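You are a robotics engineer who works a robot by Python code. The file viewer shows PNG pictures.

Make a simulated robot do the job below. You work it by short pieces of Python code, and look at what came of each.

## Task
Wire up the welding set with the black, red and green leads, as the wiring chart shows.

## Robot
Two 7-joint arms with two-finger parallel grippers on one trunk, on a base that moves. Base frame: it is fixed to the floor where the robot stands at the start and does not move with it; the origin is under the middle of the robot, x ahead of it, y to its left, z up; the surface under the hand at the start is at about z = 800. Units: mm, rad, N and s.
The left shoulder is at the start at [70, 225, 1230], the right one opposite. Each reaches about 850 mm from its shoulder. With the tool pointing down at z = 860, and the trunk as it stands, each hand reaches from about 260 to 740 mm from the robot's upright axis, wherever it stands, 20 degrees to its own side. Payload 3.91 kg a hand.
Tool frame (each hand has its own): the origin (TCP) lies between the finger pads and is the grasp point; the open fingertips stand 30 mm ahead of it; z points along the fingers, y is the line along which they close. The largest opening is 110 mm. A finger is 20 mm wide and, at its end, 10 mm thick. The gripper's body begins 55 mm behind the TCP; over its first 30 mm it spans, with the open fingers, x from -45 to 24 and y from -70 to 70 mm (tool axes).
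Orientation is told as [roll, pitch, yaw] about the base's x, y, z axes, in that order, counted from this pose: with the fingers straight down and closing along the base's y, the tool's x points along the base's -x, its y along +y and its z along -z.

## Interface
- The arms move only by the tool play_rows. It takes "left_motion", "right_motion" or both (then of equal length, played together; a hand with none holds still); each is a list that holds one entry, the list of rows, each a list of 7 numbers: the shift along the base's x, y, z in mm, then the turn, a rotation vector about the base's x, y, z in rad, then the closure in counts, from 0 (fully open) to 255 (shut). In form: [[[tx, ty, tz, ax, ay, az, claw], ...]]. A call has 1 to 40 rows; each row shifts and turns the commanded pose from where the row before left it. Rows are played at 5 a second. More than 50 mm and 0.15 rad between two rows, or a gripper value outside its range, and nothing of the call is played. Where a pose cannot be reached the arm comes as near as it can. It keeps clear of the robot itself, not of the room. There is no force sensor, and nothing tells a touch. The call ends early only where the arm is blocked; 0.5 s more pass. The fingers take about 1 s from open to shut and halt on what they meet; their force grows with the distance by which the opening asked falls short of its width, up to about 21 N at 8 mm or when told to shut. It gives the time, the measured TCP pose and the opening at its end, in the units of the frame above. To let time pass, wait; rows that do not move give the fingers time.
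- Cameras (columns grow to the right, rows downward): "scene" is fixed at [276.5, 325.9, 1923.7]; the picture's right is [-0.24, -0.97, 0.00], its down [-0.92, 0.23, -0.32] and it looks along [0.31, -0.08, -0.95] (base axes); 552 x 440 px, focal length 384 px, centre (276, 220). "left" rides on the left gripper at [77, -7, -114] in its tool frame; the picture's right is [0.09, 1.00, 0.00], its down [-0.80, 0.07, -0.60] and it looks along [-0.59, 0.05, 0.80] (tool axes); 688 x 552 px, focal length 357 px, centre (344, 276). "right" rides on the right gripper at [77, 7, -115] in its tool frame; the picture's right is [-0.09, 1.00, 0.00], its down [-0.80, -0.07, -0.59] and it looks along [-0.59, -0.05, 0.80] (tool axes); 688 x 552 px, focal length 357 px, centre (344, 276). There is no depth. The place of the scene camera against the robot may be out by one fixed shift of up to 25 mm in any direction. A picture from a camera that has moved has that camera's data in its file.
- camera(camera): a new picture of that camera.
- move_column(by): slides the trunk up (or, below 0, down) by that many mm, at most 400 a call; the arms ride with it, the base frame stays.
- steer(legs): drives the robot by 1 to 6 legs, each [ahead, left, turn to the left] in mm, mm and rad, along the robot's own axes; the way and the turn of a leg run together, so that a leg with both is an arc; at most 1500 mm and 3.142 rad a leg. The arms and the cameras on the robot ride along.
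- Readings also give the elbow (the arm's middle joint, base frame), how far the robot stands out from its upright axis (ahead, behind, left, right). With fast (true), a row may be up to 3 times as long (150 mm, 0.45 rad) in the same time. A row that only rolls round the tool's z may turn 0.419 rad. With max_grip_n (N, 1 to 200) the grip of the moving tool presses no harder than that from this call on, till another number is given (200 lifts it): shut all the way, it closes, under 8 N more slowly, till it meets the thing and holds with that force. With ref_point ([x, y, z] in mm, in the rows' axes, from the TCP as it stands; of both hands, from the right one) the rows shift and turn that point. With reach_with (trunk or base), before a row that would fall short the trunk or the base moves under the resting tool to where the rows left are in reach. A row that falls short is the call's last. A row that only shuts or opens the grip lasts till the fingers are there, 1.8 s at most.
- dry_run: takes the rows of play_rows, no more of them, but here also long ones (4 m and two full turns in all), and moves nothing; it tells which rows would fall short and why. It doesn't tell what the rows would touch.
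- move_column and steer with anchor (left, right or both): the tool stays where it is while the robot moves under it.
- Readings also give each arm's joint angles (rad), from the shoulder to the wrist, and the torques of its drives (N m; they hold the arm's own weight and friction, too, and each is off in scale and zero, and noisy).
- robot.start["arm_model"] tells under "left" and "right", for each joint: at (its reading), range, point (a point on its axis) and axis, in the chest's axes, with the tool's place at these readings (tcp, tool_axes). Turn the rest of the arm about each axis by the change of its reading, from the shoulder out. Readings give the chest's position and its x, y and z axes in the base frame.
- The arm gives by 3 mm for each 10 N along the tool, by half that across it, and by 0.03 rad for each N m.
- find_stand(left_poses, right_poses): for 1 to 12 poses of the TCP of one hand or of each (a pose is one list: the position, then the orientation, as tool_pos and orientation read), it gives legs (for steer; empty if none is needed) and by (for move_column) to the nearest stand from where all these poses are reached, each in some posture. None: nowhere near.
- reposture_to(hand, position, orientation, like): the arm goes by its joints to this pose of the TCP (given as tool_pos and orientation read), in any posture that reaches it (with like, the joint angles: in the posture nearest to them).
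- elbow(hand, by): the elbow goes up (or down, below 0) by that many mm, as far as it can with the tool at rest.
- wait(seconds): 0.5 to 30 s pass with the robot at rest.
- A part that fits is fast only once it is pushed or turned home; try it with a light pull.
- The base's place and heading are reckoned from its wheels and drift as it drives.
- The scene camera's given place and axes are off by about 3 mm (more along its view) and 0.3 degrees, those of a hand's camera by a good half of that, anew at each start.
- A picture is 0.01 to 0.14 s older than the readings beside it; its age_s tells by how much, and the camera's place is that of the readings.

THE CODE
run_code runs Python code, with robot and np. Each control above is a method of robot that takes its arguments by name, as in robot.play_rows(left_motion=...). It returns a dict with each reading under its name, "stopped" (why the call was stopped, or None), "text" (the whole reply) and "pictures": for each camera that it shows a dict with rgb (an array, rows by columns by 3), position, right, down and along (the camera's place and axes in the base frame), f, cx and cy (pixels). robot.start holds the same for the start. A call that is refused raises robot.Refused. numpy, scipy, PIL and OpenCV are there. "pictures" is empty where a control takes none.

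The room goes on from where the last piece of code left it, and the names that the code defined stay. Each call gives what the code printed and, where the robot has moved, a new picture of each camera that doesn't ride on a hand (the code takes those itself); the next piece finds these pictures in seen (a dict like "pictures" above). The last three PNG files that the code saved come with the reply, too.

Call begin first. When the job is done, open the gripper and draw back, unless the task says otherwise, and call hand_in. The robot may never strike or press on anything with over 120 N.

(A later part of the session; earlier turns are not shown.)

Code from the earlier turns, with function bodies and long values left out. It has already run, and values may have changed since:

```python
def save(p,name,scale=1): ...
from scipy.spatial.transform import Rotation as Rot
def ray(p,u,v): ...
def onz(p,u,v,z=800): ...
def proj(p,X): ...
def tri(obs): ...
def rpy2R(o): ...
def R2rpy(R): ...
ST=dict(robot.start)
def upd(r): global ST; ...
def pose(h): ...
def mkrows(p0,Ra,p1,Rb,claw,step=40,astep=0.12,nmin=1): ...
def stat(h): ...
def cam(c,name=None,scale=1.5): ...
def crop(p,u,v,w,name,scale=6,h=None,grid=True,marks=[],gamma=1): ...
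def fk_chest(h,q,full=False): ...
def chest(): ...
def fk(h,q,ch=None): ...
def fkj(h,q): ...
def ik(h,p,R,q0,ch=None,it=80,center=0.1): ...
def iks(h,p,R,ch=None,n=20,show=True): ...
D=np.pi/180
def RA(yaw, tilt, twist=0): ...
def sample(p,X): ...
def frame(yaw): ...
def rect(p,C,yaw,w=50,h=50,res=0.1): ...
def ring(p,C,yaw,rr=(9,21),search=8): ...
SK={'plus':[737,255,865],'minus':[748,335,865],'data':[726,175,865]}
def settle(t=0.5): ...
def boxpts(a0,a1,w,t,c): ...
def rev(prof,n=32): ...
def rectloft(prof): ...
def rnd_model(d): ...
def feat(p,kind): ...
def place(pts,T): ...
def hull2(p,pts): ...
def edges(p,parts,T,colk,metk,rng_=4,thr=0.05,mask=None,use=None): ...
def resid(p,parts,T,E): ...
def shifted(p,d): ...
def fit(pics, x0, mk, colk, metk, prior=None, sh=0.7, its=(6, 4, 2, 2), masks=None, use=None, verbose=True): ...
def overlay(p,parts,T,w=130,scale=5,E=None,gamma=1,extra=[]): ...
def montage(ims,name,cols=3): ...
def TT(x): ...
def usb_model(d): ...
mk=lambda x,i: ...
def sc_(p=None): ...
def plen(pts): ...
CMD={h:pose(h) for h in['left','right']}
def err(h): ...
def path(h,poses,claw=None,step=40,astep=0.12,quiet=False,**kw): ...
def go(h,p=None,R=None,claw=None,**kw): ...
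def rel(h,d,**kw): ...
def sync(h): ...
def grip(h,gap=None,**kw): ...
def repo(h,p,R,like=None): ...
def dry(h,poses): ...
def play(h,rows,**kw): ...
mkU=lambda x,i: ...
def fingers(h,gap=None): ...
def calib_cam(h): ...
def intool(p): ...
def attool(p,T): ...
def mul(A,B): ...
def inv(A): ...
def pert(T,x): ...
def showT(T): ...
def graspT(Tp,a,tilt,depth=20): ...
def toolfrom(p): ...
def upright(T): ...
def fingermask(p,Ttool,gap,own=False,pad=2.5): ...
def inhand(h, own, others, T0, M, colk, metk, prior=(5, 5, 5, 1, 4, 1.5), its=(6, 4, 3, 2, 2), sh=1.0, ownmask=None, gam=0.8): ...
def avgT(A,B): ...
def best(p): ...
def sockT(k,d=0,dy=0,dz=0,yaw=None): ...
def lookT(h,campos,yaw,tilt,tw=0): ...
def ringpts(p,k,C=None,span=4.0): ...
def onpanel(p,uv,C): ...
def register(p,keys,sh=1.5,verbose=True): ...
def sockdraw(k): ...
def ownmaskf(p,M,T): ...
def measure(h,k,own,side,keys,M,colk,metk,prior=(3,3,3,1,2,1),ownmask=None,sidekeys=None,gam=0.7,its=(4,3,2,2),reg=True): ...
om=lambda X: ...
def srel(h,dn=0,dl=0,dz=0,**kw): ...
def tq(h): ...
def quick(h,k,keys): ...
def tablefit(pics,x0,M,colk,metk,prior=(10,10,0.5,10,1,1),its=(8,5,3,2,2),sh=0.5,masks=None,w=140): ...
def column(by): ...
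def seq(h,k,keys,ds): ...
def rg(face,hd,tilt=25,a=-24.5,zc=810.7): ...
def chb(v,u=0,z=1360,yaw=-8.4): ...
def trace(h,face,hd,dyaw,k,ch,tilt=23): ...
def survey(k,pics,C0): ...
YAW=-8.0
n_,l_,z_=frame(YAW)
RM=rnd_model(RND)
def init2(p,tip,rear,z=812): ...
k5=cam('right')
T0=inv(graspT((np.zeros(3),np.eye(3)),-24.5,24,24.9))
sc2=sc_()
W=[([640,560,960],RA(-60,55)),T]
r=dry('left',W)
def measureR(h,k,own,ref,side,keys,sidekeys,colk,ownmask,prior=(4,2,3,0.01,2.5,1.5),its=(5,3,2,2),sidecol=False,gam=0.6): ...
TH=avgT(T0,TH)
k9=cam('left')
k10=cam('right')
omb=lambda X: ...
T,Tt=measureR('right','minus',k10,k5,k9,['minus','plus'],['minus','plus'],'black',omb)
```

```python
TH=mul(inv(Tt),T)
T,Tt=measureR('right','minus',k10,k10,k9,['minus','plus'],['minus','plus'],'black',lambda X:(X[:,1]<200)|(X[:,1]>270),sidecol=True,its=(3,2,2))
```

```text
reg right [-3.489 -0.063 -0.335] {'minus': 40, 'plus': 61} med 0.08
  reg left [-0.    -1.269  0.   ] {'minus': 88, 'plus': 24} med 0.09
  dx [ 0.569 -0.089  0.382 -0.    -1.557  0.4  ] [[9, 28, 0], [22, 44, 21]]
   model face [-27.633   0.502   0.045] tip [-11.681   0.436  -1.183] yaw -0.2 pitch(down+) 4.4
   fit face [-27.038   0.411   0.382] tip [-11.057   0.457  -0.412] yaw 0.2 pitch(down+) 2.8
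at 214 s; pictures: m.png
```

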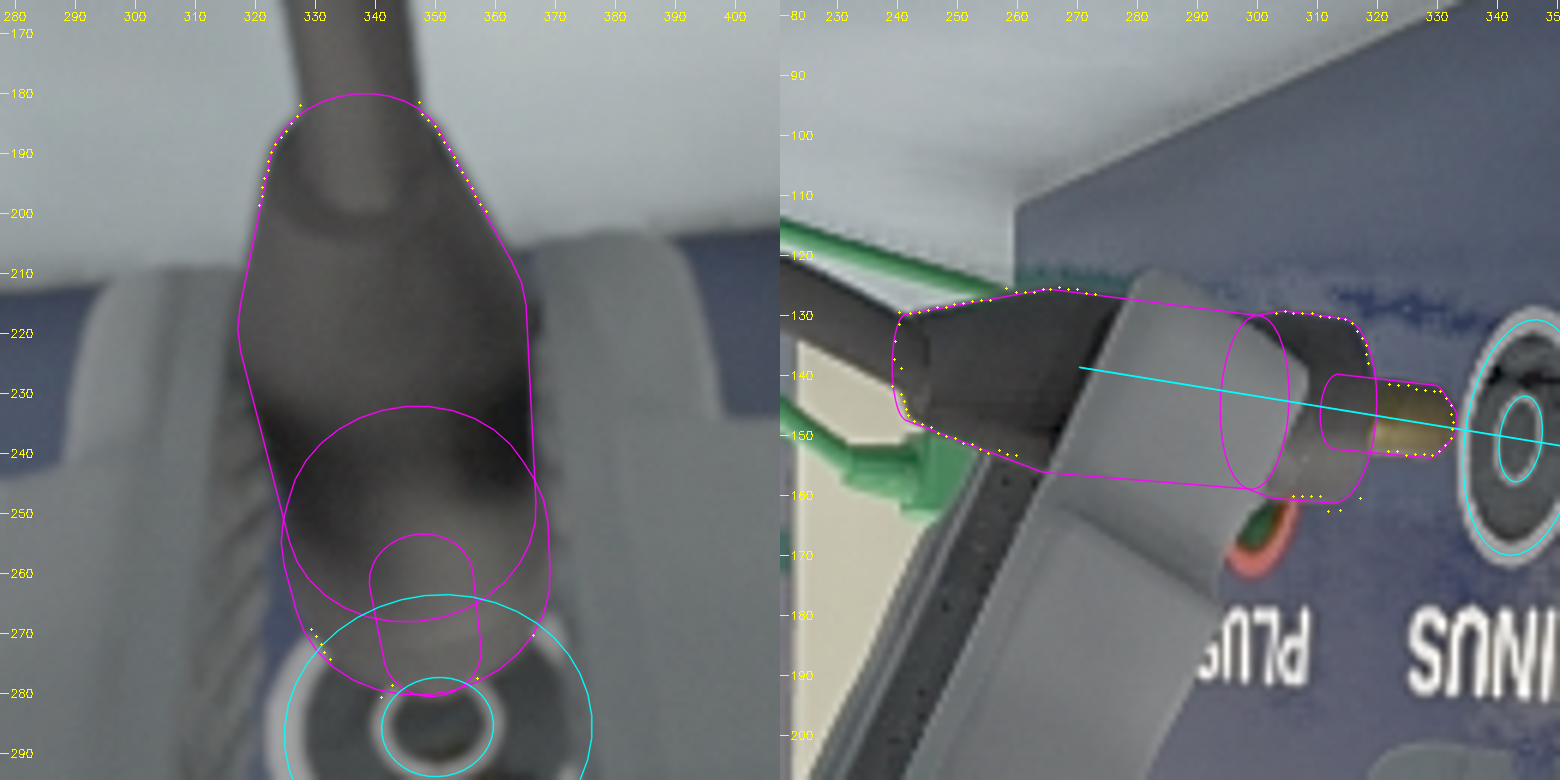

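```python
def align(h,k,T,d):
    S=sockT(k,d);a=T[1][:,0];ax=np.cross(a,S[1][:,0]);Rd=Rot.from_rotvec(ax).as_matrix()
    p,R=CMD[h];go(h,S[0]+Rd@(p-T[0]),Rd@R,step=4,astep=0.03,quiet=True);settle()
TH=mul(inv(Tt),T)
align('right','minus',T,20)
k11=cam('left');k12=cam('right')
T,Tt=measureR('right','minus',k12,k12,k11,['minus','plus'],['minus','plus'],'black',lambda X:(X[:,1]<200),sidecol=True,its=(3,2,2),prior=(2,1,2,.01,1,0.7))
```

```text
reg right [-2.503  0.728  0.904] {'minus': 35, 'plus': 73} med 0.01
  reg left [-0.194 -0.881  0.071] {'minus': 79, 'plus': 5} med 0.08
  dx [-0.101 -0.317 -0.038 -0.     0.04  -0.328] [[0, 30, 0], [16, 44, 21]]
   model face [-20.163  -0.262  -0.062] tip [-4.163 -0.316 -0.096] yaw -0.2 pitch(down+) 0.1
   fit face [-20.265  -0.579  -0.1  ] tip [-4.265 -0.725 -0.145] yaw -0.5 pitch(down+) 0.2
at 215 s; pictures: scene, m.png
```

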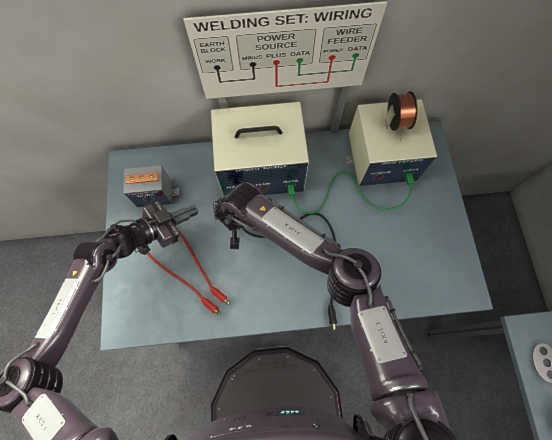

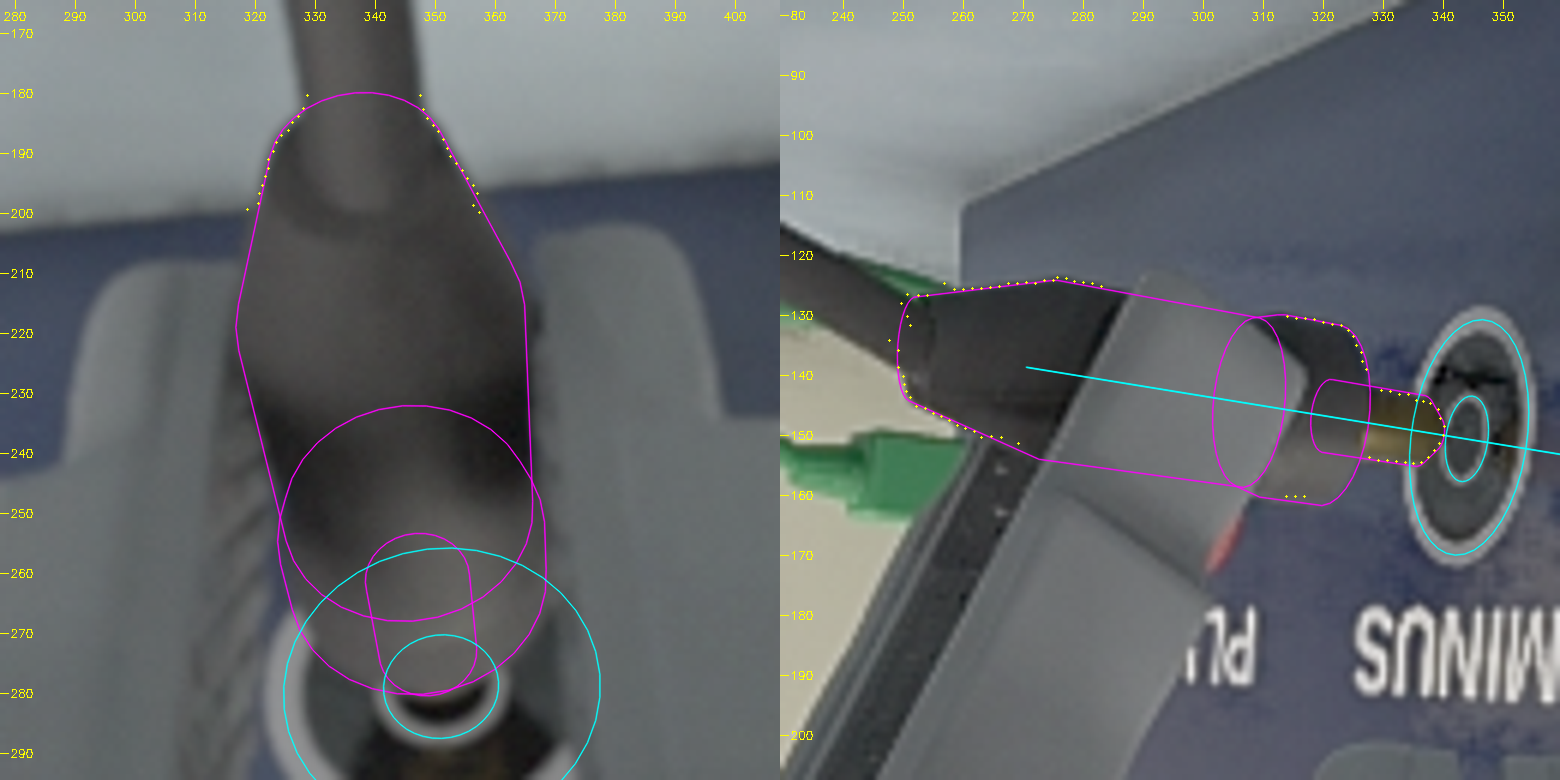

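```python
srel('right',4,0.35,0.1,step=2);settle()
keys=['minus','plus']
p,q=seq('right','minus',keys,(4,4,4,2,2))
k13=cam('left')
T,Tt=measureR('right','minus',p,p,k13,keys,['minus'],'black',lambda X:(X[:,1]<195),sidecol=True,its=(3,2,2),prior=(2,1,2,.01,1,0.7))
```

```text
4 face [-12.651   0.191  -0.281] err [-0.199  0.871 -0.471] [20.17 -3.4   5.59  1.66  1.06 -0.45  0.04]
4 face [-9.784 -0.266  0.078] err [-1.361 -0.373 -0.771] [20.44 -1.75  5.47  1.2   1.54 -0.69  0.02]
4 face [-6.06  -0.139  0.233] err [-1.622 -0.816 -0.171] [21.53 -2.37  5.6   1.62  1.74 -0.75  0.  ]
2 face [-5.194 -0.164 -0.015] err [-3.102 -0.538  0.329] [21.6  -1.89  5.17  0.81  2.12 -0.89 -0.02]
2 face [-4.29  -0.13   0.125] err [-3.883  0.241  0.129] [22.81 -1.22  5.18  0.26  2.85 -1.13 -0.03]
  reg right [-3.074  0.685  0.269] {'minus': 21, 'plus': 74} med 0.05
  reg left [-0.722 -0.523 -0.914] {'minus': 62} med 0.11
  dx [-0.002 -0.099  0.103  0.    -0.27  -0.104] [[0, 17, 0], [17, 44, 7]]
   model face [-4.29  -0.13   0.125] tip [11.709 -0.177 -0.104] yaw -0.2 pitch(down+) 0.8
   fit face [-4.291 -0.228  0.228] tip [11.708 -0.304  0.074] yaw -0.3 pitch(down+) 0.6
at 222 s; pictures: scene, m.png
```

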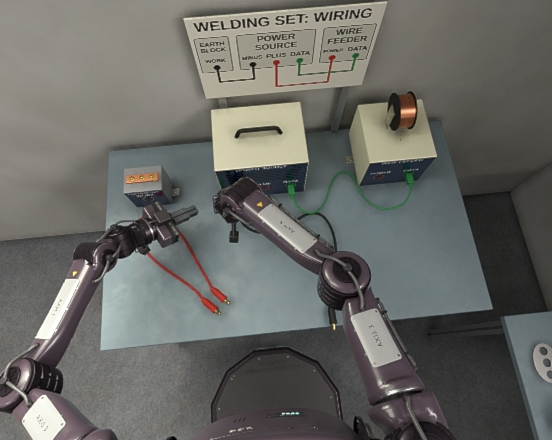

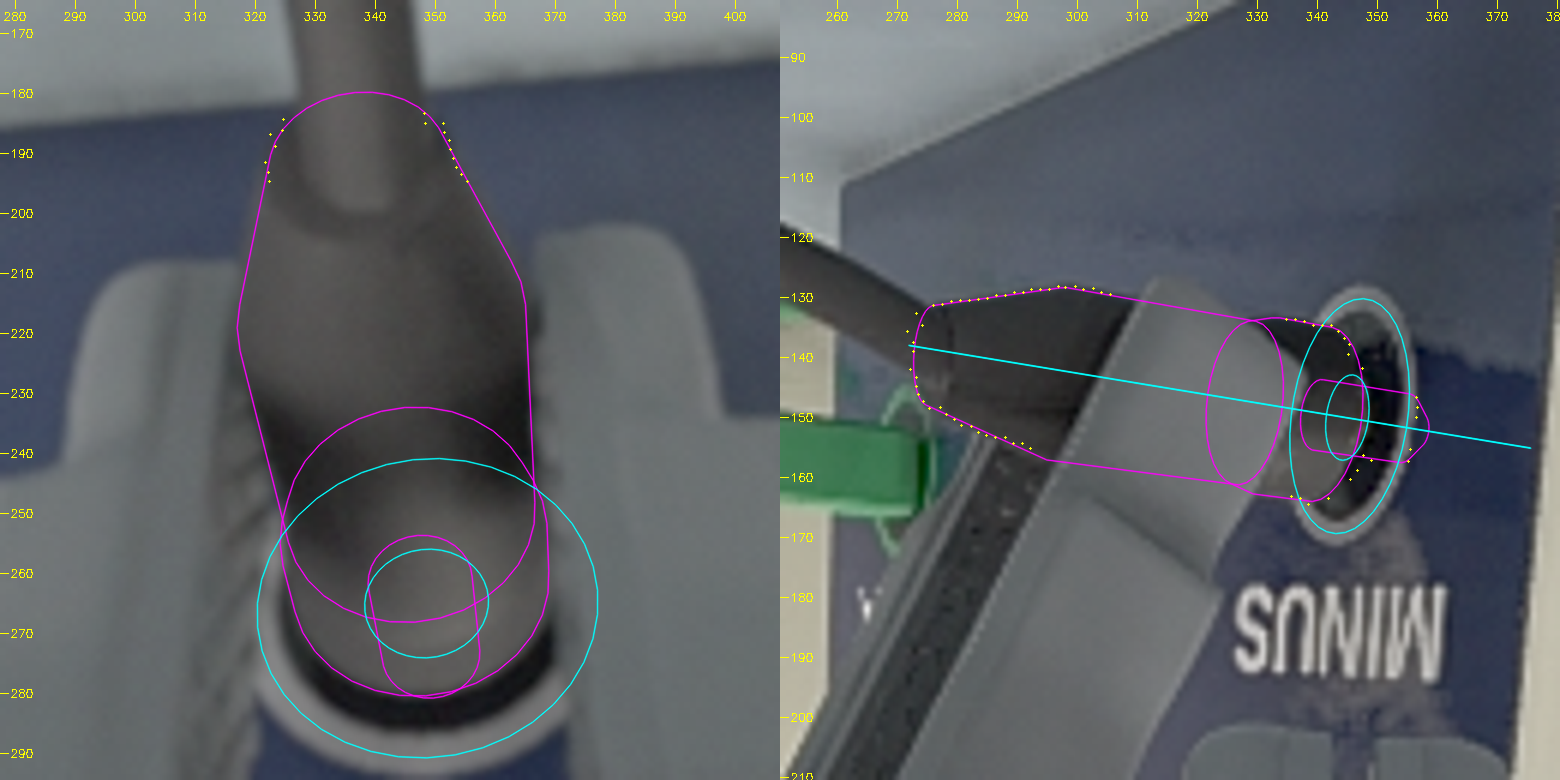

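```python
p,q=seq('right','minus',keys,(2,2,2))
k13=cam('left')
T,Tt=measureR('right','minus',p,p,k13,keys,['minus'],'black',lambda X:(X[:,1]<195),sidecol=True,its=(3,2,2),prior=(2,1,2,.01,1,0.7))
```

```text
2 face [-3.546 -0.111  0.244] err [-4.163  0.519  0.229] [23.96 -1.04  5.29 -0.09  3.53 -1.29 -0.03]
2 face [-0.026 -0.08   0.141] err [-3.844  0.097  0.029] [23.1  -0.76  5.01  0.58  2.9  -1.11  0.  ]
2 face [ 0.711 -0.144 -0.054] err [-5.124  0.376 -0.471] [24.36 -0.89  4.91  0.14  3.63 -1.28 -0.01]
  reg right [-3.391 -0.119  0.614] {'minus': 22, 'plus': 76} med 0.06
  reg left [-0.718 -0.44  -0.809] {'minus': 63} med 0.11
  dx [ 0.214  0.262  0.279 -0.    -0.436  0.21 ] [[0, 18, 0], [16, 44, 2]]
   model face [ 0.711 -0.144 -0.054] tip [16.709 -0.178 -0.308] yaw -0.1 pitch(down+) 0.9
   fit face [0.931 0.118 0.221] tip [16.93   0.144  0.089] yaw 0.1 pitch(down+) 0.5
at 225 s; pictures: scene, m.png
```

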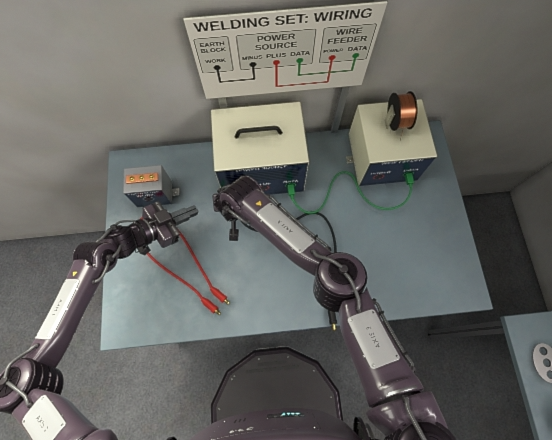

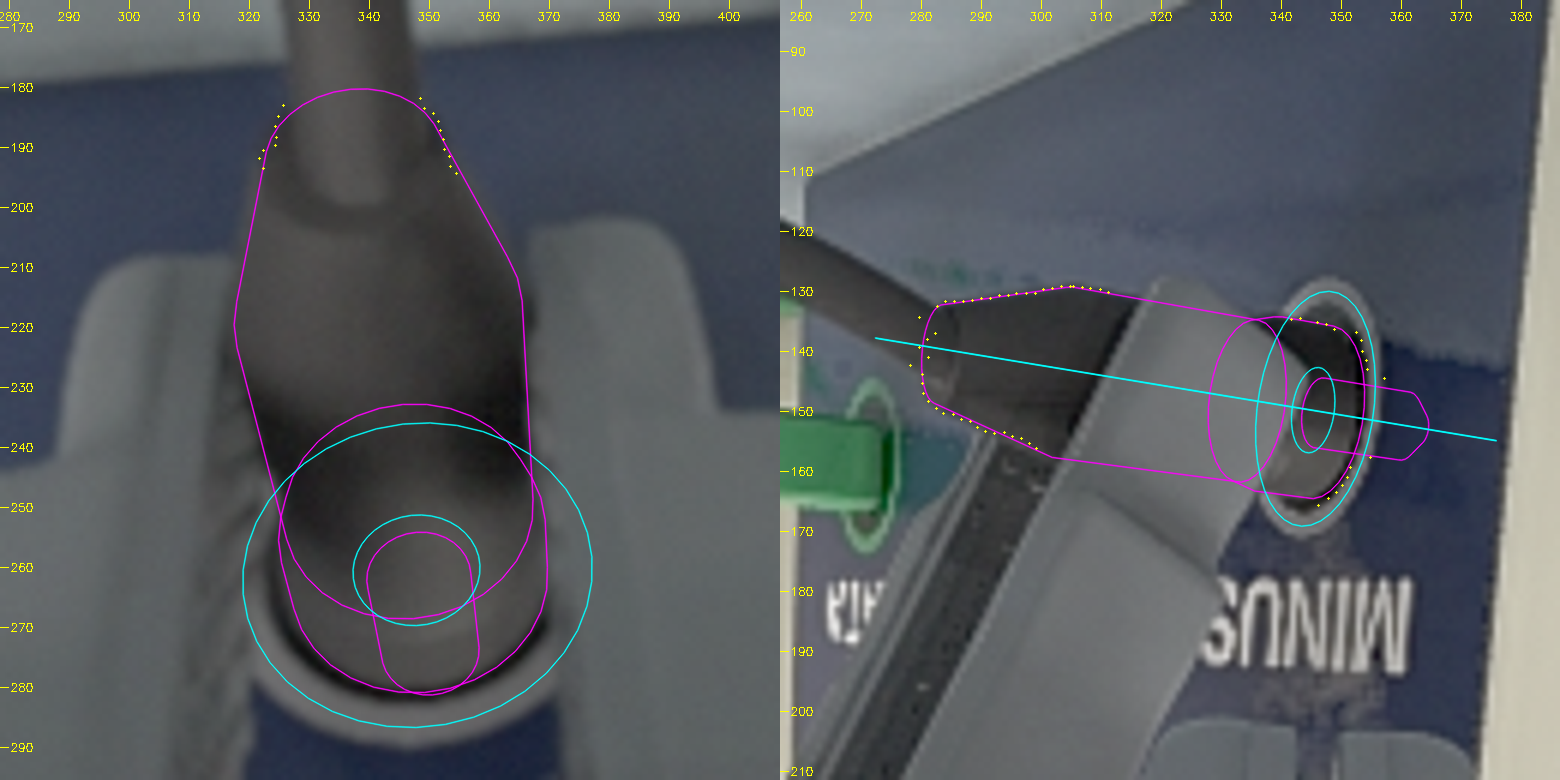

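```python
p,q=seq('right','minus',keys,(1.5,-5,-2,-1.5,1.8))
```

```text
1.5 face [ 0.646 -0.064  0.006] err [-6.61   0.584 -0.471] [25.   -0.41  4.69 -0.09  4.18 -1.43 -0.03]
-5 face [ 0.64  -0.014  0.019] err [-1.758 -0.111 -0.771] [21.41 -1.87  4.96  1.22  1.77 -0.82  0.05]
-2 face [ 0.899 -0.083 -0.105] err [ 0.222 -0.39  -0.871] [20.49 -2.74  4.99  1.66  1.36 -0.48  0.03]
-1.5 face [ 0.382 -0.006 -0.059] err [ 0.908 -0.299 -0.471] [17.97 -2.76  4.57  2.42  0.04 -0.12  0.06]
1.8 face [ 0.406 -0.026 -0.111] err [-0.975 -0.148 -0.571] [18.12 -2.15  4.34  1.94  0.22 -0.18  0.04]
at 230 s; pictures: scene
```

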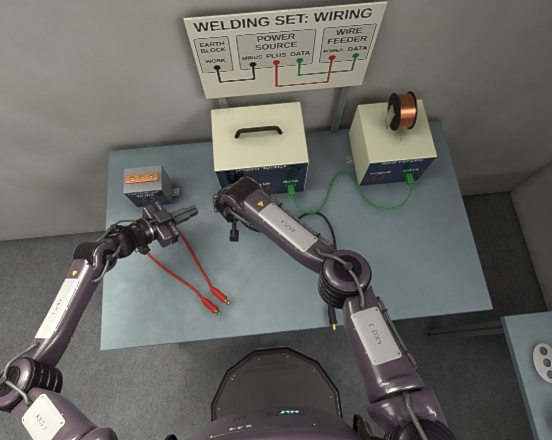

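```python
p,q=seq('right','minus',keys,(3,-2.5))
grip('right',40)
go('right',CMD['right'][0]-70*CMD['right'][1][:,2],step=15);settle()
k14=cam('left');crop(k14,320,145,140,'c',6,h=100,gamma=0.6)
path('right',[([600,260,970],RA(35,20)),([480,120,990],RA(110,10))]);settle()
k15=cam('right','k15');sc2=sc_();save(sc2,'sc.png',2)
```

```text
3 face [ 0.691 -0.057 -0.019] err [-3.746  0.269 -0.371] [20.53 -2.13  4.65  0.78  1.8  -0.67 -0.01]
-2.5 face [ 0.632 -0.061 -0.053] err [-1.37  -0.178 -0.471] [19.57 -1.25  4.22  1.09  0.9  -0.61  0.05]
right gap 40.0
right pos [679.5, 354.0, 943.6] ori [-0.002, -0.469, -0.143] gap 40.0 q [1.365, 0.002, -1.463, 0.969, -1.216, -0.6, 2.391] elb [372.2, 138.4, 1200.5] t 236.4
  err [-1.68  -0.562  0.073] [-0.109 -0.012 -0.082]
crop c origin 250 95 scale 6
right pos [478.7, 116.9, 990.7] ori [0.001, -0.175, 1.923] gap 40.0 q [1.897, 0.859, -2.014, 1.792, -1.262, 0.321, 0.429] elb [248.3, -75.6, 1316.2] t 240.9
  err [-1.3 -3.1  0.7] [0.006 0.062 0.19 ]
at 241 s; pictures: scene, c.png, k15.png, sc.png
```

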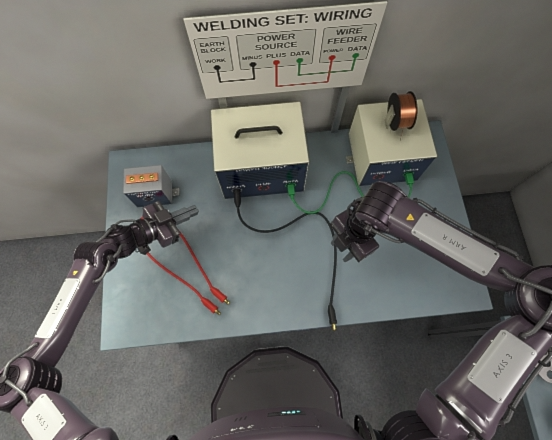

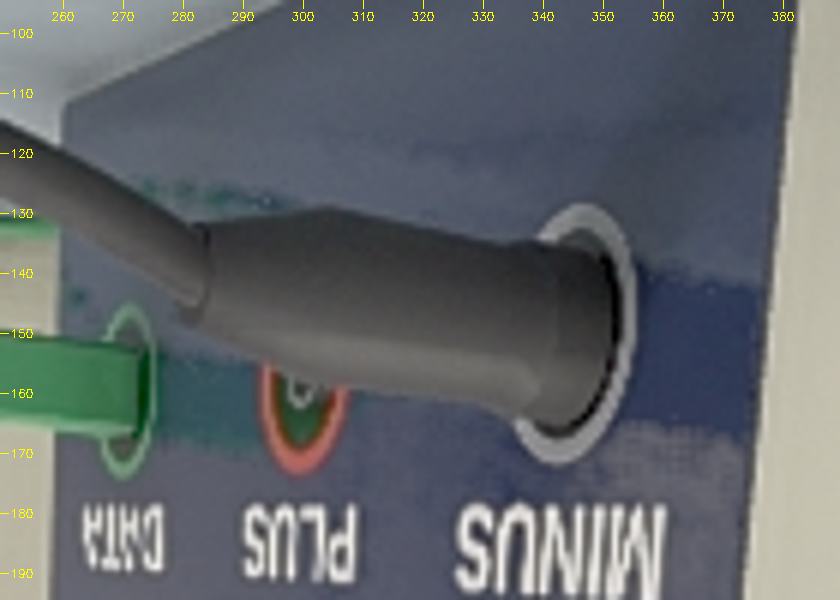

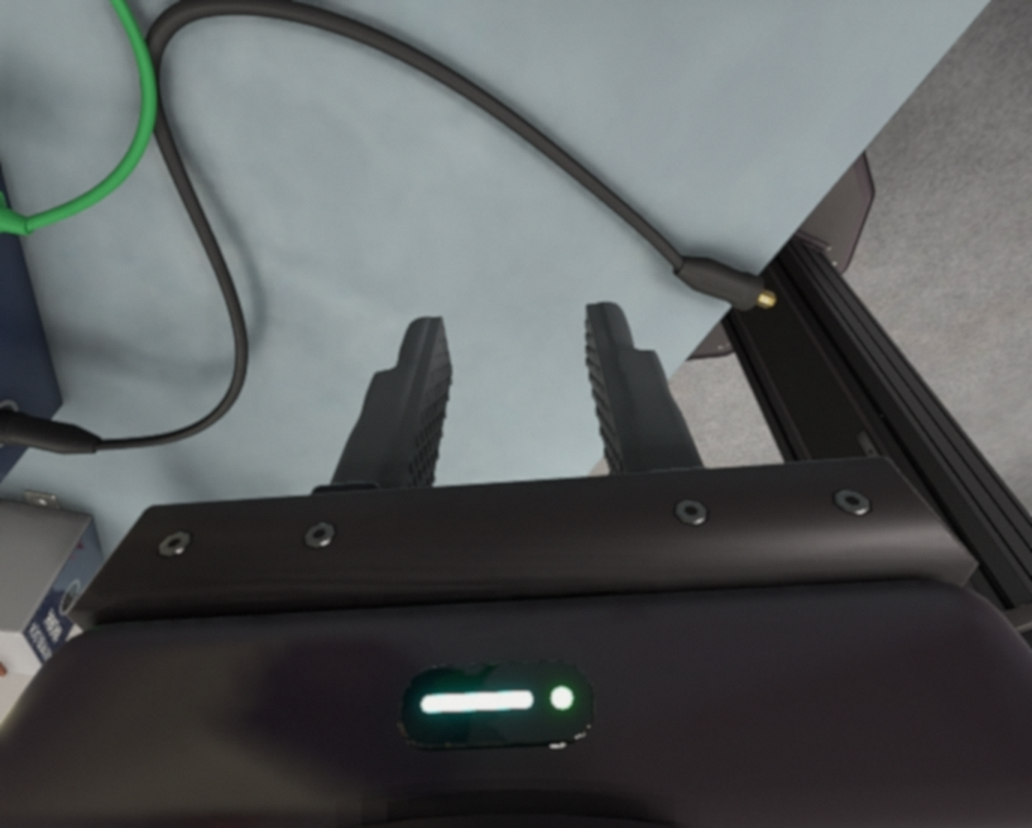

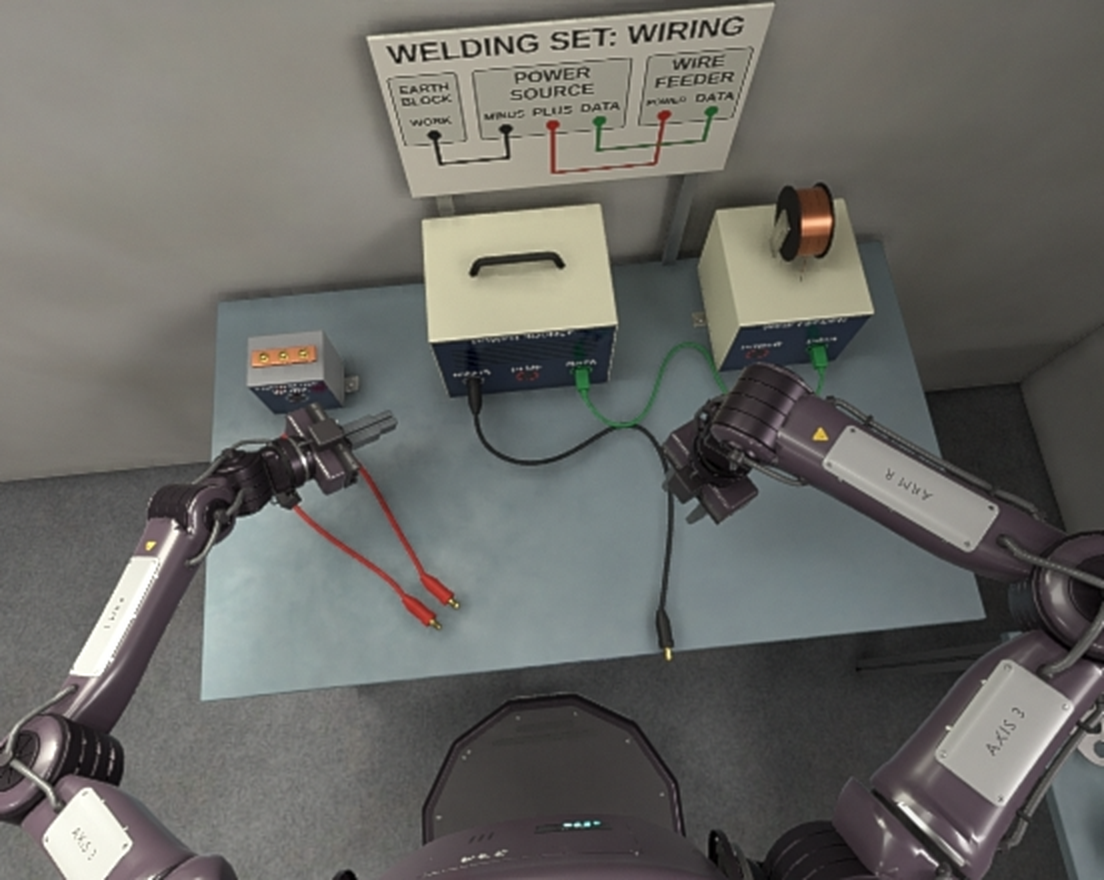

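```python
x0=init2(k15,(766/1.5,298/1.5),(682/1.5,266/1.5),811);print(x0)
G=rg(x0[:2],x0[3],22);print(G[0]);iks('right',*G)
dry('right',[(G[0]+[20,0,80],RA(140,15)),(G[0]+[0,0,35],G[1]),G,(G[0]+[40,0,80],G[1]),([450,230,980],RA(100,22)),([540,320,1000],RA(30,22))])
for v in(620,680):
    print(v);iks('right',*graspT(sockT('work'),-24.5,24,25),ch=chb(v,-10,1260),n=10)
```

```text
len 61.72280451195988
[316.641 168.218 811.    173.352   0.      0.   ]
[350.151 164.312 833.562]
  q [ 1.56  0.64 -2.17  1.81 -1.16  0.2  -0.47] margin 0.31 elbow [ 308.  -38. 1242.]
every row is in reach
620
  q [ 0.85 -0.36 -0.58  0.63  0.09 -1.19  0.58] margin 0.04 elbow [ 349.  463. 1091.]
680
  q [ 1.18 -0.1  -1.22  0.61 -0.99 -0.72  1.9 ] margin 0.30 elbow [ 404.  447. 1154.]
  q [ 0.73 -0.21 -0.54  0.9   0.04 -1.27  0.53] margin 0.19 elbow [ 338.  483. 1055.]
at 241 s; pictures: scene
```

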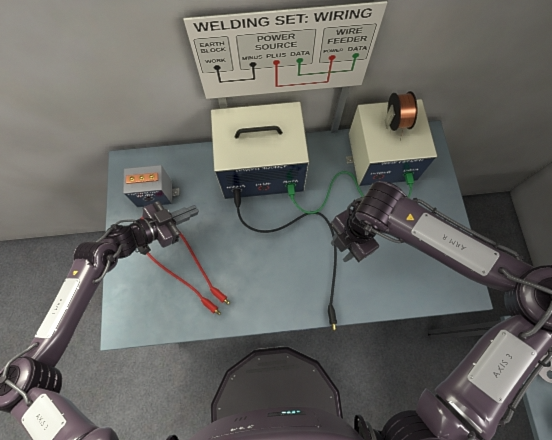

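```python
path('right',[(G[0]+[20,0,90],RA(150,15)),(G[0]+[0,0,70],G[1])],claw=160);settle();k16=cam('right')
go('right',G[0]+[0,0,35],step=20);settle();k17=cam('right','k17')
xb=tablefit([k17,k16],x0,RM,'black','brass',prior=(10,10,1,10,0.5,0.01),sh=np.r_[[0.01]*3,[1]*3],its=(10,6,4,2,2),w=160)
```

```text
right pos [350.3, 164.9, 902.8] ori [0.003, -0.384, 3.02] gap 40.0 q [1.761, 0.698, -2.183, 1.965, -1.211, 0.305, -0.4] elb [293.8, -49.1, 1292.2] t 244.4
  err [ 0.149  0.588 -0.762] [-0.158  0.02  -0.255]
right pos [350.4, 164.5, 868.6] ori [0.004, -0.386, 3.02] gap 40.0 q [1.677, 0.665, -2.21, 1.897, -1.157, 0.253, -0.428] elb [301.9, -39.4, 1274.3] t 245.7
  err [0.249 0.188 0.038] [-0.197  0.141 -0.233]
  pic 107 n 162 med|r| 0.29 shift [ 0. -0.  0.]
  pic 106 n 164 med|r| 0.29 shift [-0.272  0.342  0.173]
[313.811 168.233 809.939 173.312   0.078   0.   ]
at 246 s; pictures: scene, k17.png, m.png
```

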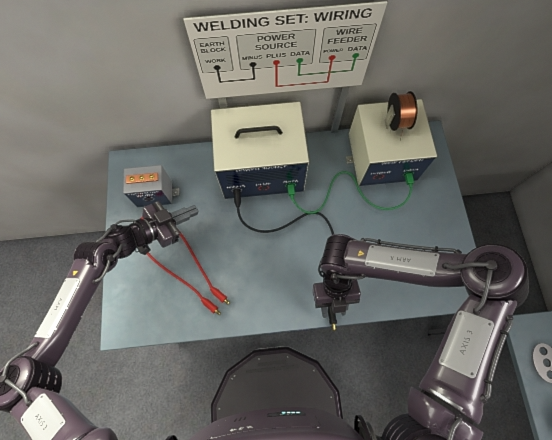

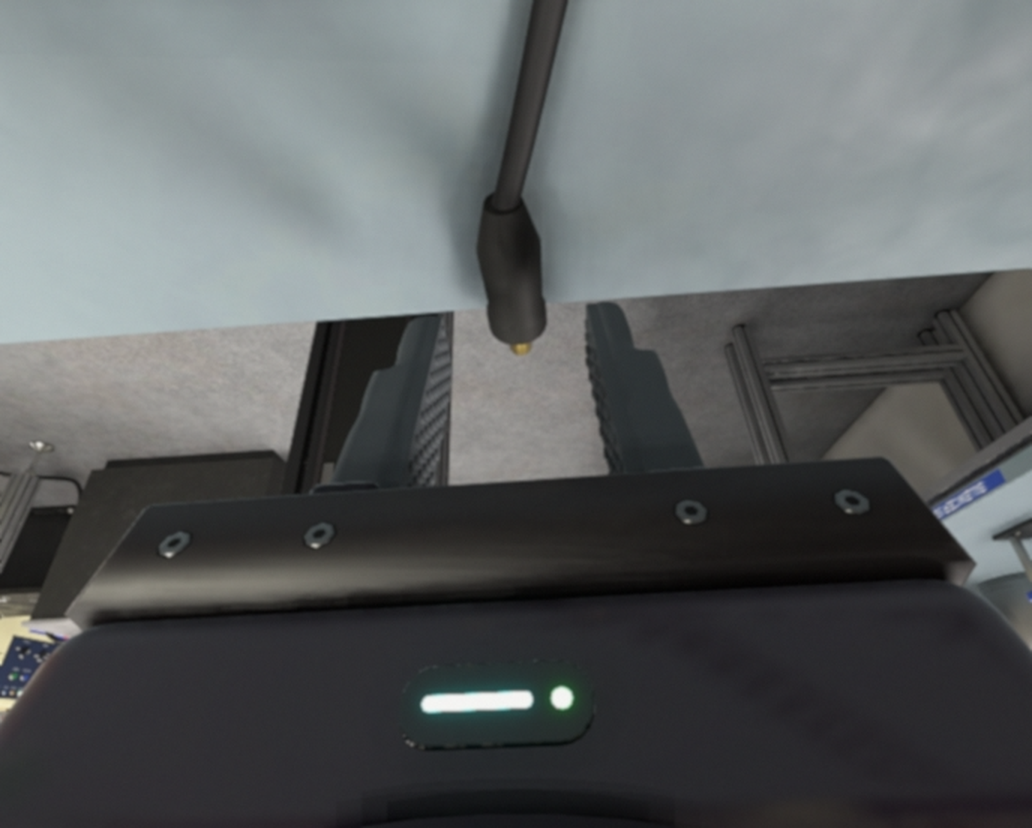

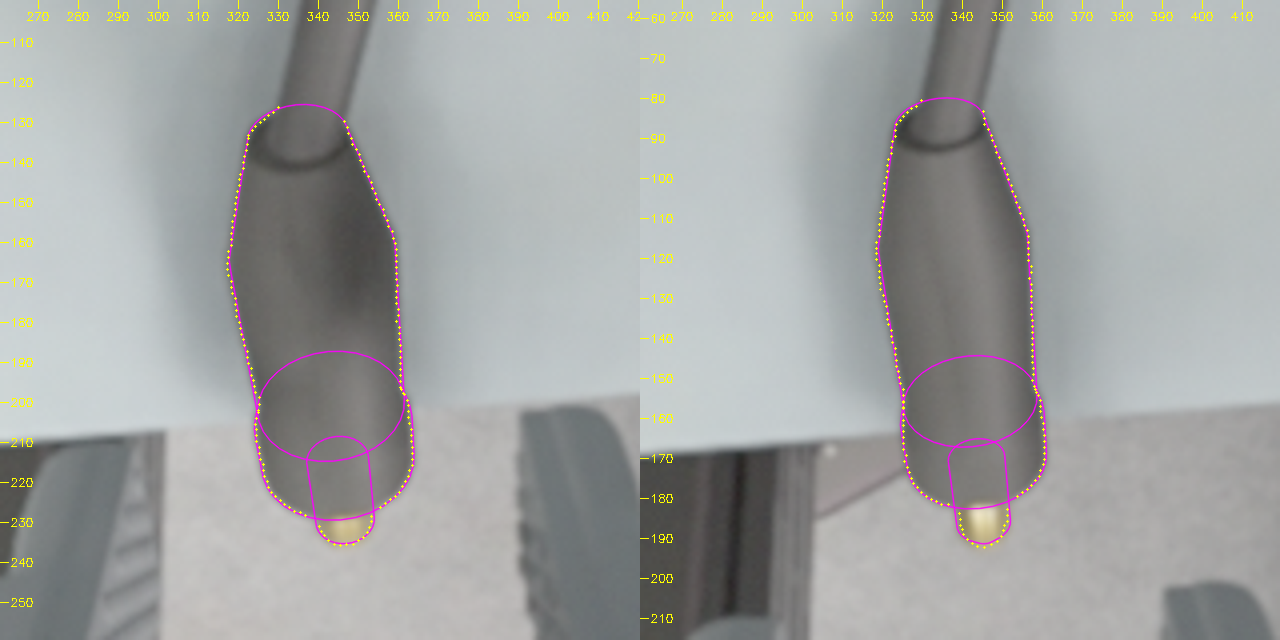

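```python
G=rg(xb[:2],xb[3],23,a=-25);print(G[0])
path('right',[(G[0]+[0,0,20],G[1]),G],step=10,claw=175);settle();k18=cam('right')
grip('right',None)
rel('right',[25,0,60],step=15);settle();k19=cam('right')
T0=inv(graspT((np.zeros(3),np.eye(3)),-25,23,25))
TH=inhand('right',k19,[],T0,RM,'black','brass',prior=(2,1,1,0.01,1,1.5),ownmask=omb,gam=0.6)
```

```text
[348.263 164.193 833.522]
right pos [348.2, 165.7, 834.3] ori [0.003, -0.403, 3.027] gap 34.6 q [1.604, 0.634, -2.217, 1.827, -1.133, 0.237, -0.464] elb [306.9, -36.2, 1247.7] t 249.7
  err [-0.063  1.507  0.778] [-0.147  0.108  0.19 ]
right gap 20.2
right pos [373.8, 164.4, 893.1] ori [0.001, -0.406, 3.028] gap 20.2 q [1.716, 0.644, -2.152, 1.838, -1.246, 0.349, -0.473] elb [307.9, -37.0, 1280.4] t 252.9
  err [ 0.537  0.207 -0.422] [-0.022  0.266  0.202]
  pic 109 n 81 med|r| 0.23 shift [ 0. -0. -0.]
[ 2.266  0.21  -1.012 -0.     0.763  0.304]
in tool [-24.703   0.21   36.585] axis [-0.915  0.005  0.403] tilt 23.8 w [ 0.005  1.    -0.002]
at 253 s; pictures: scene, m.png
```

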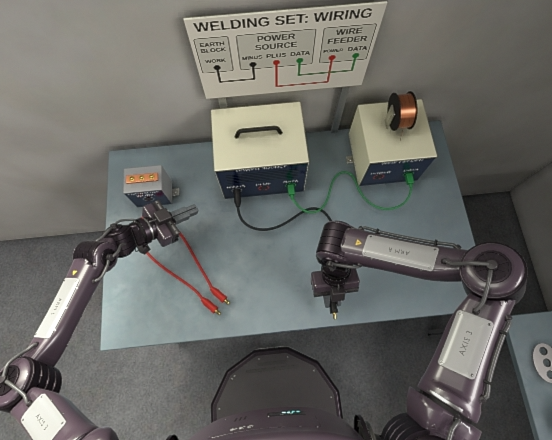

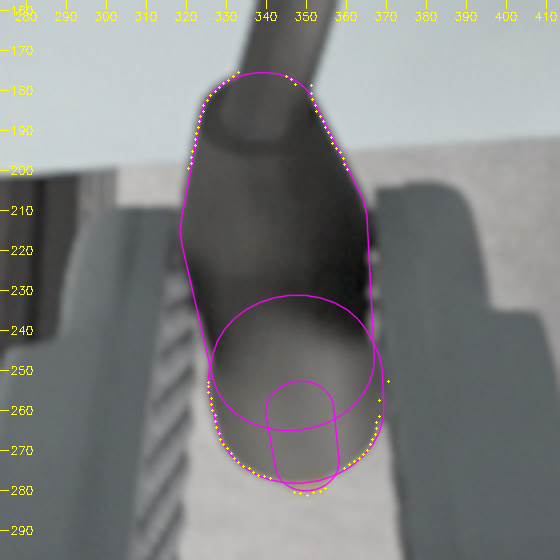

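```python
W=[([640,560,980],RA(-55,50)),([560,620,1010],RA(-35,35))]
r=dry('left',W);path('left',W)
W=[([410,230,940],RA(140,23)),([450,330,960],RA(90,23))]
r=dry('right',W)
if 'every row' in r['text']:
    path('right',W,step=25,astep=0.1);settle()
```

```text
every row is in reach
left pos [559.8, 619.7, 1010.8] ori [0.003, -0.611, -0.611] gap 1.4 q [0.808, 1.504, -0.881, 2.155, -0.922, -0.162, 1.658] elb [219.3, 900.8, 1240.3] t 255.3
  err [-0.2 -0.3  0.8] [ 0.111 -0.087  0.091]
every row is in reach
right pos [449.0, 330.1, 958.9] ori [-0.004, -0.402, 1.569] gap 20.2 q [1.567, 0.609, -1.721, 1.939, -1.054, 0.089, 1.194] elb [316.2, -26.4, 1247.8] t 259.0
  err [-1.   0.1 -1.1] [ 0.033 -0.211 -0.193]
at 259 s; pictures: scene
```

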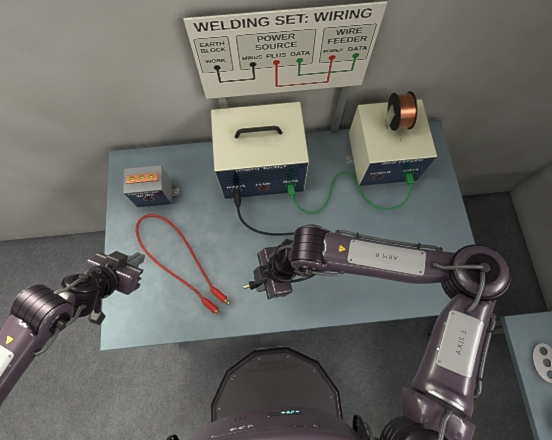

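```python
Tpark=CMD['left']
W=[([560,760,1010],RA(20,35)),([480,850,1010],RA(70,30))]
r=dry('left',W)
if 'every row' in r['text']:
    path('left',W);settle();v1=cam('left','v1')
```

```text
left hand would fall short: row 2 (row 2: joint 5, 7 at its end (1 is at the shoulder); short by 59.0 mm and 0.454 rad; another posture of the arm reaches the last pose; with reach_with the robot looks for a place from which the rows are in reach)
at 259 s; pictures: scene
```

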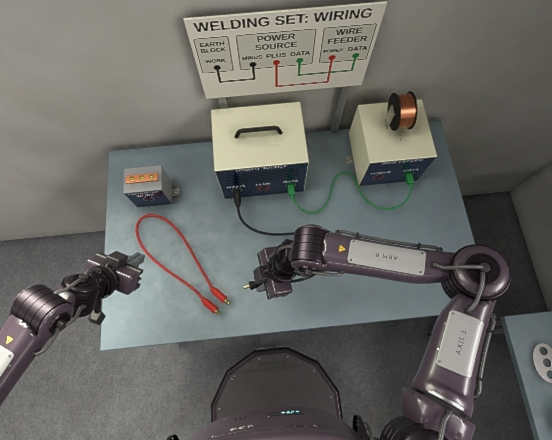

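```python
v1=cam('right');save({'rgb':v1['rgb'][::-1,::-1]},'v1.png',1.5)
for uv in((100,300),(344,300),(550,290),(650,290)): print(uv,onz(v1,*uv,0))
```

```text
(100, 300) [2048.856 2039.772    0.   ]
(344, 300) [ 575.508 2266.492    0.   ]
(550, 290) [-736.492 2325.73     0.   ]
(650, 290) [-1411.238  2426.369     0.   ]
at 259 s; pictures: v1.png
```

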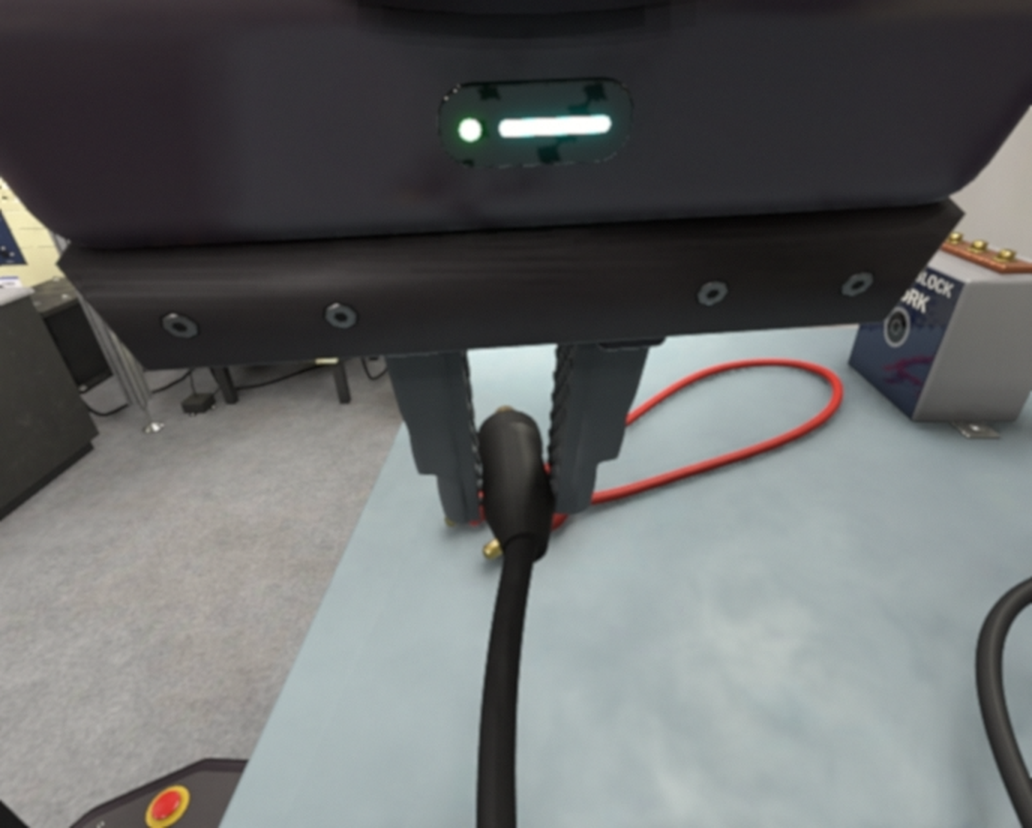

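```python
def drive(legs):
    r=upd(robot.steer(legs=legs));print(r['stopped'],ST['robot x, y, heading']);settle()
    for h in CMD: CMD[h]=pose(h)
    return r
drive([[0,290,0]]);stat('right')
v2=cam('right');save({'rgb':v2['rgb'][::-1,::-1]},'v2.png',1.2)
```

```text
None [80.2, 676.6, -0.142]
right pos [488.1, 614.1, 958.4] ori [0.001, -0.4, 1.567] gap 20.2 q [1.567, 0.607, -1.719, 1.936, -1.056, 0.093, 1.192] elb [354.3, 260.5, 1246.3] t 262.8
at 263 s; pictures: scene, v2.png
```

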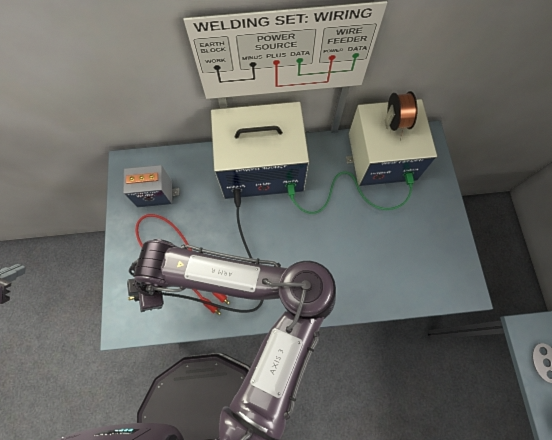

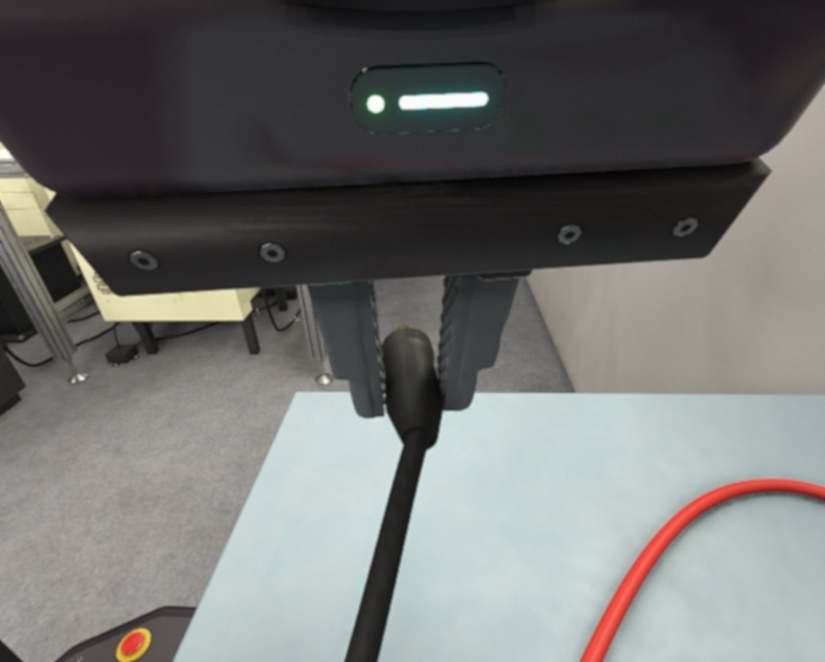

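```python
Tpre=mul(sockT('work',50),inv(TH));print(Tpre[0])
W=[([540,630,1030],RA(55,23)),([640,625,1030],RA(10,23)),(Tpre[0]+[-10,0,90],Tpre[1]),Tpre]
r=dry('right',W+[mul(sockT('work',-7),inv(TH))])
if 'every row' in r['text']:
    path('right',W,step=25,astep=0.1);settle()
    k20=cam('right','k20')
T=lookT('left',[665,865,895],-68,66);print(T[0])
WL=[([660,830,980],RA(-55,55)),T]
r=dry('left',WL)
```

```text
[696.625 614.948 883.498]
every row is in reach
right pos [697.9, 615.8, 883.1] ori [-0.005, -0.415, -0.143] gap 20.3 q [1.421, 0.035, -1.796, 1.033, -1.066, -0.367, 2.543] elb [413.3, 415.8, 1209.1] t 267.9
  err [ 1.275  0.852 -0.398] [-0.264  0.023 -0.004]
[722.104 741.28  918.69 ]
every row is in reach
at 268 s; pictures: scene, k20.png
```

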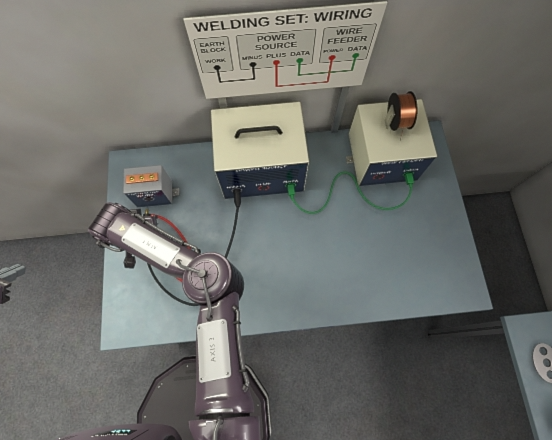

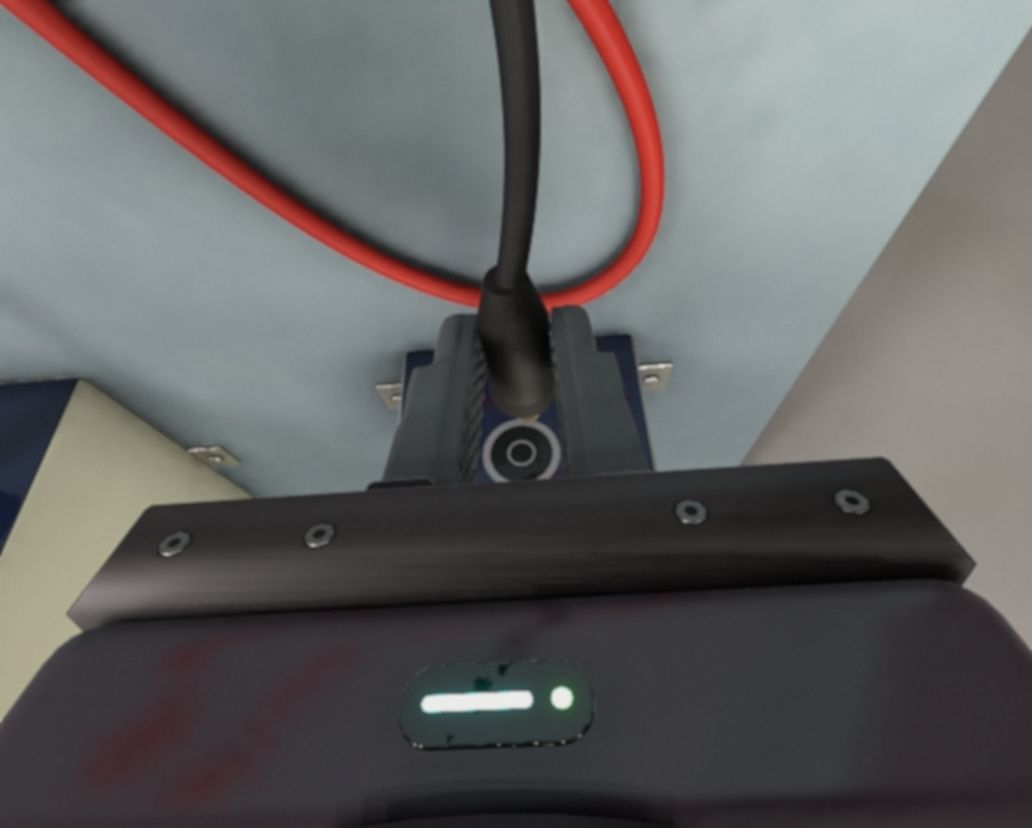

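```python
path('left',WL);settle()
k21=cam('left','k21');k22=cam('right')
X=onpanel(k22,np.array([[521/1.5,453/1.5]]),SK['work'])[0];print(X)
C0=SK['work']+X[0]*l_+X[1]*z_
for p in(k22,k21): print(ring(p,C0,YAW))
```

```text
left pos [724.3, 741.3, 917.5] ori [0.003, -1.156, -1.191] gap 1.4 q [0.803, 0.843, -1.101, 1.344, -0.468, 0.391, 0.822] elb [372.3, 1080.0, 1116.7] t 271.3
  err [ 2.196  0.02  -1.19 ] [-0.191 -0.152 -0.082]
[-2.892 -0.106]
(array([346.881, 301.617]), array([782.687, 599.666, 859.557]), np.float64(14.563681596609602), np.int64(53), np.float64(0.05649337957804893))
(array([342.044, 151.26 ]), array([781.906, 594.108, 860.286]), np.float64(14.930835066907017), np.int64(71), np.float64(0.12712615581509157))
at 272 s; pictures: scene, k21.png
```

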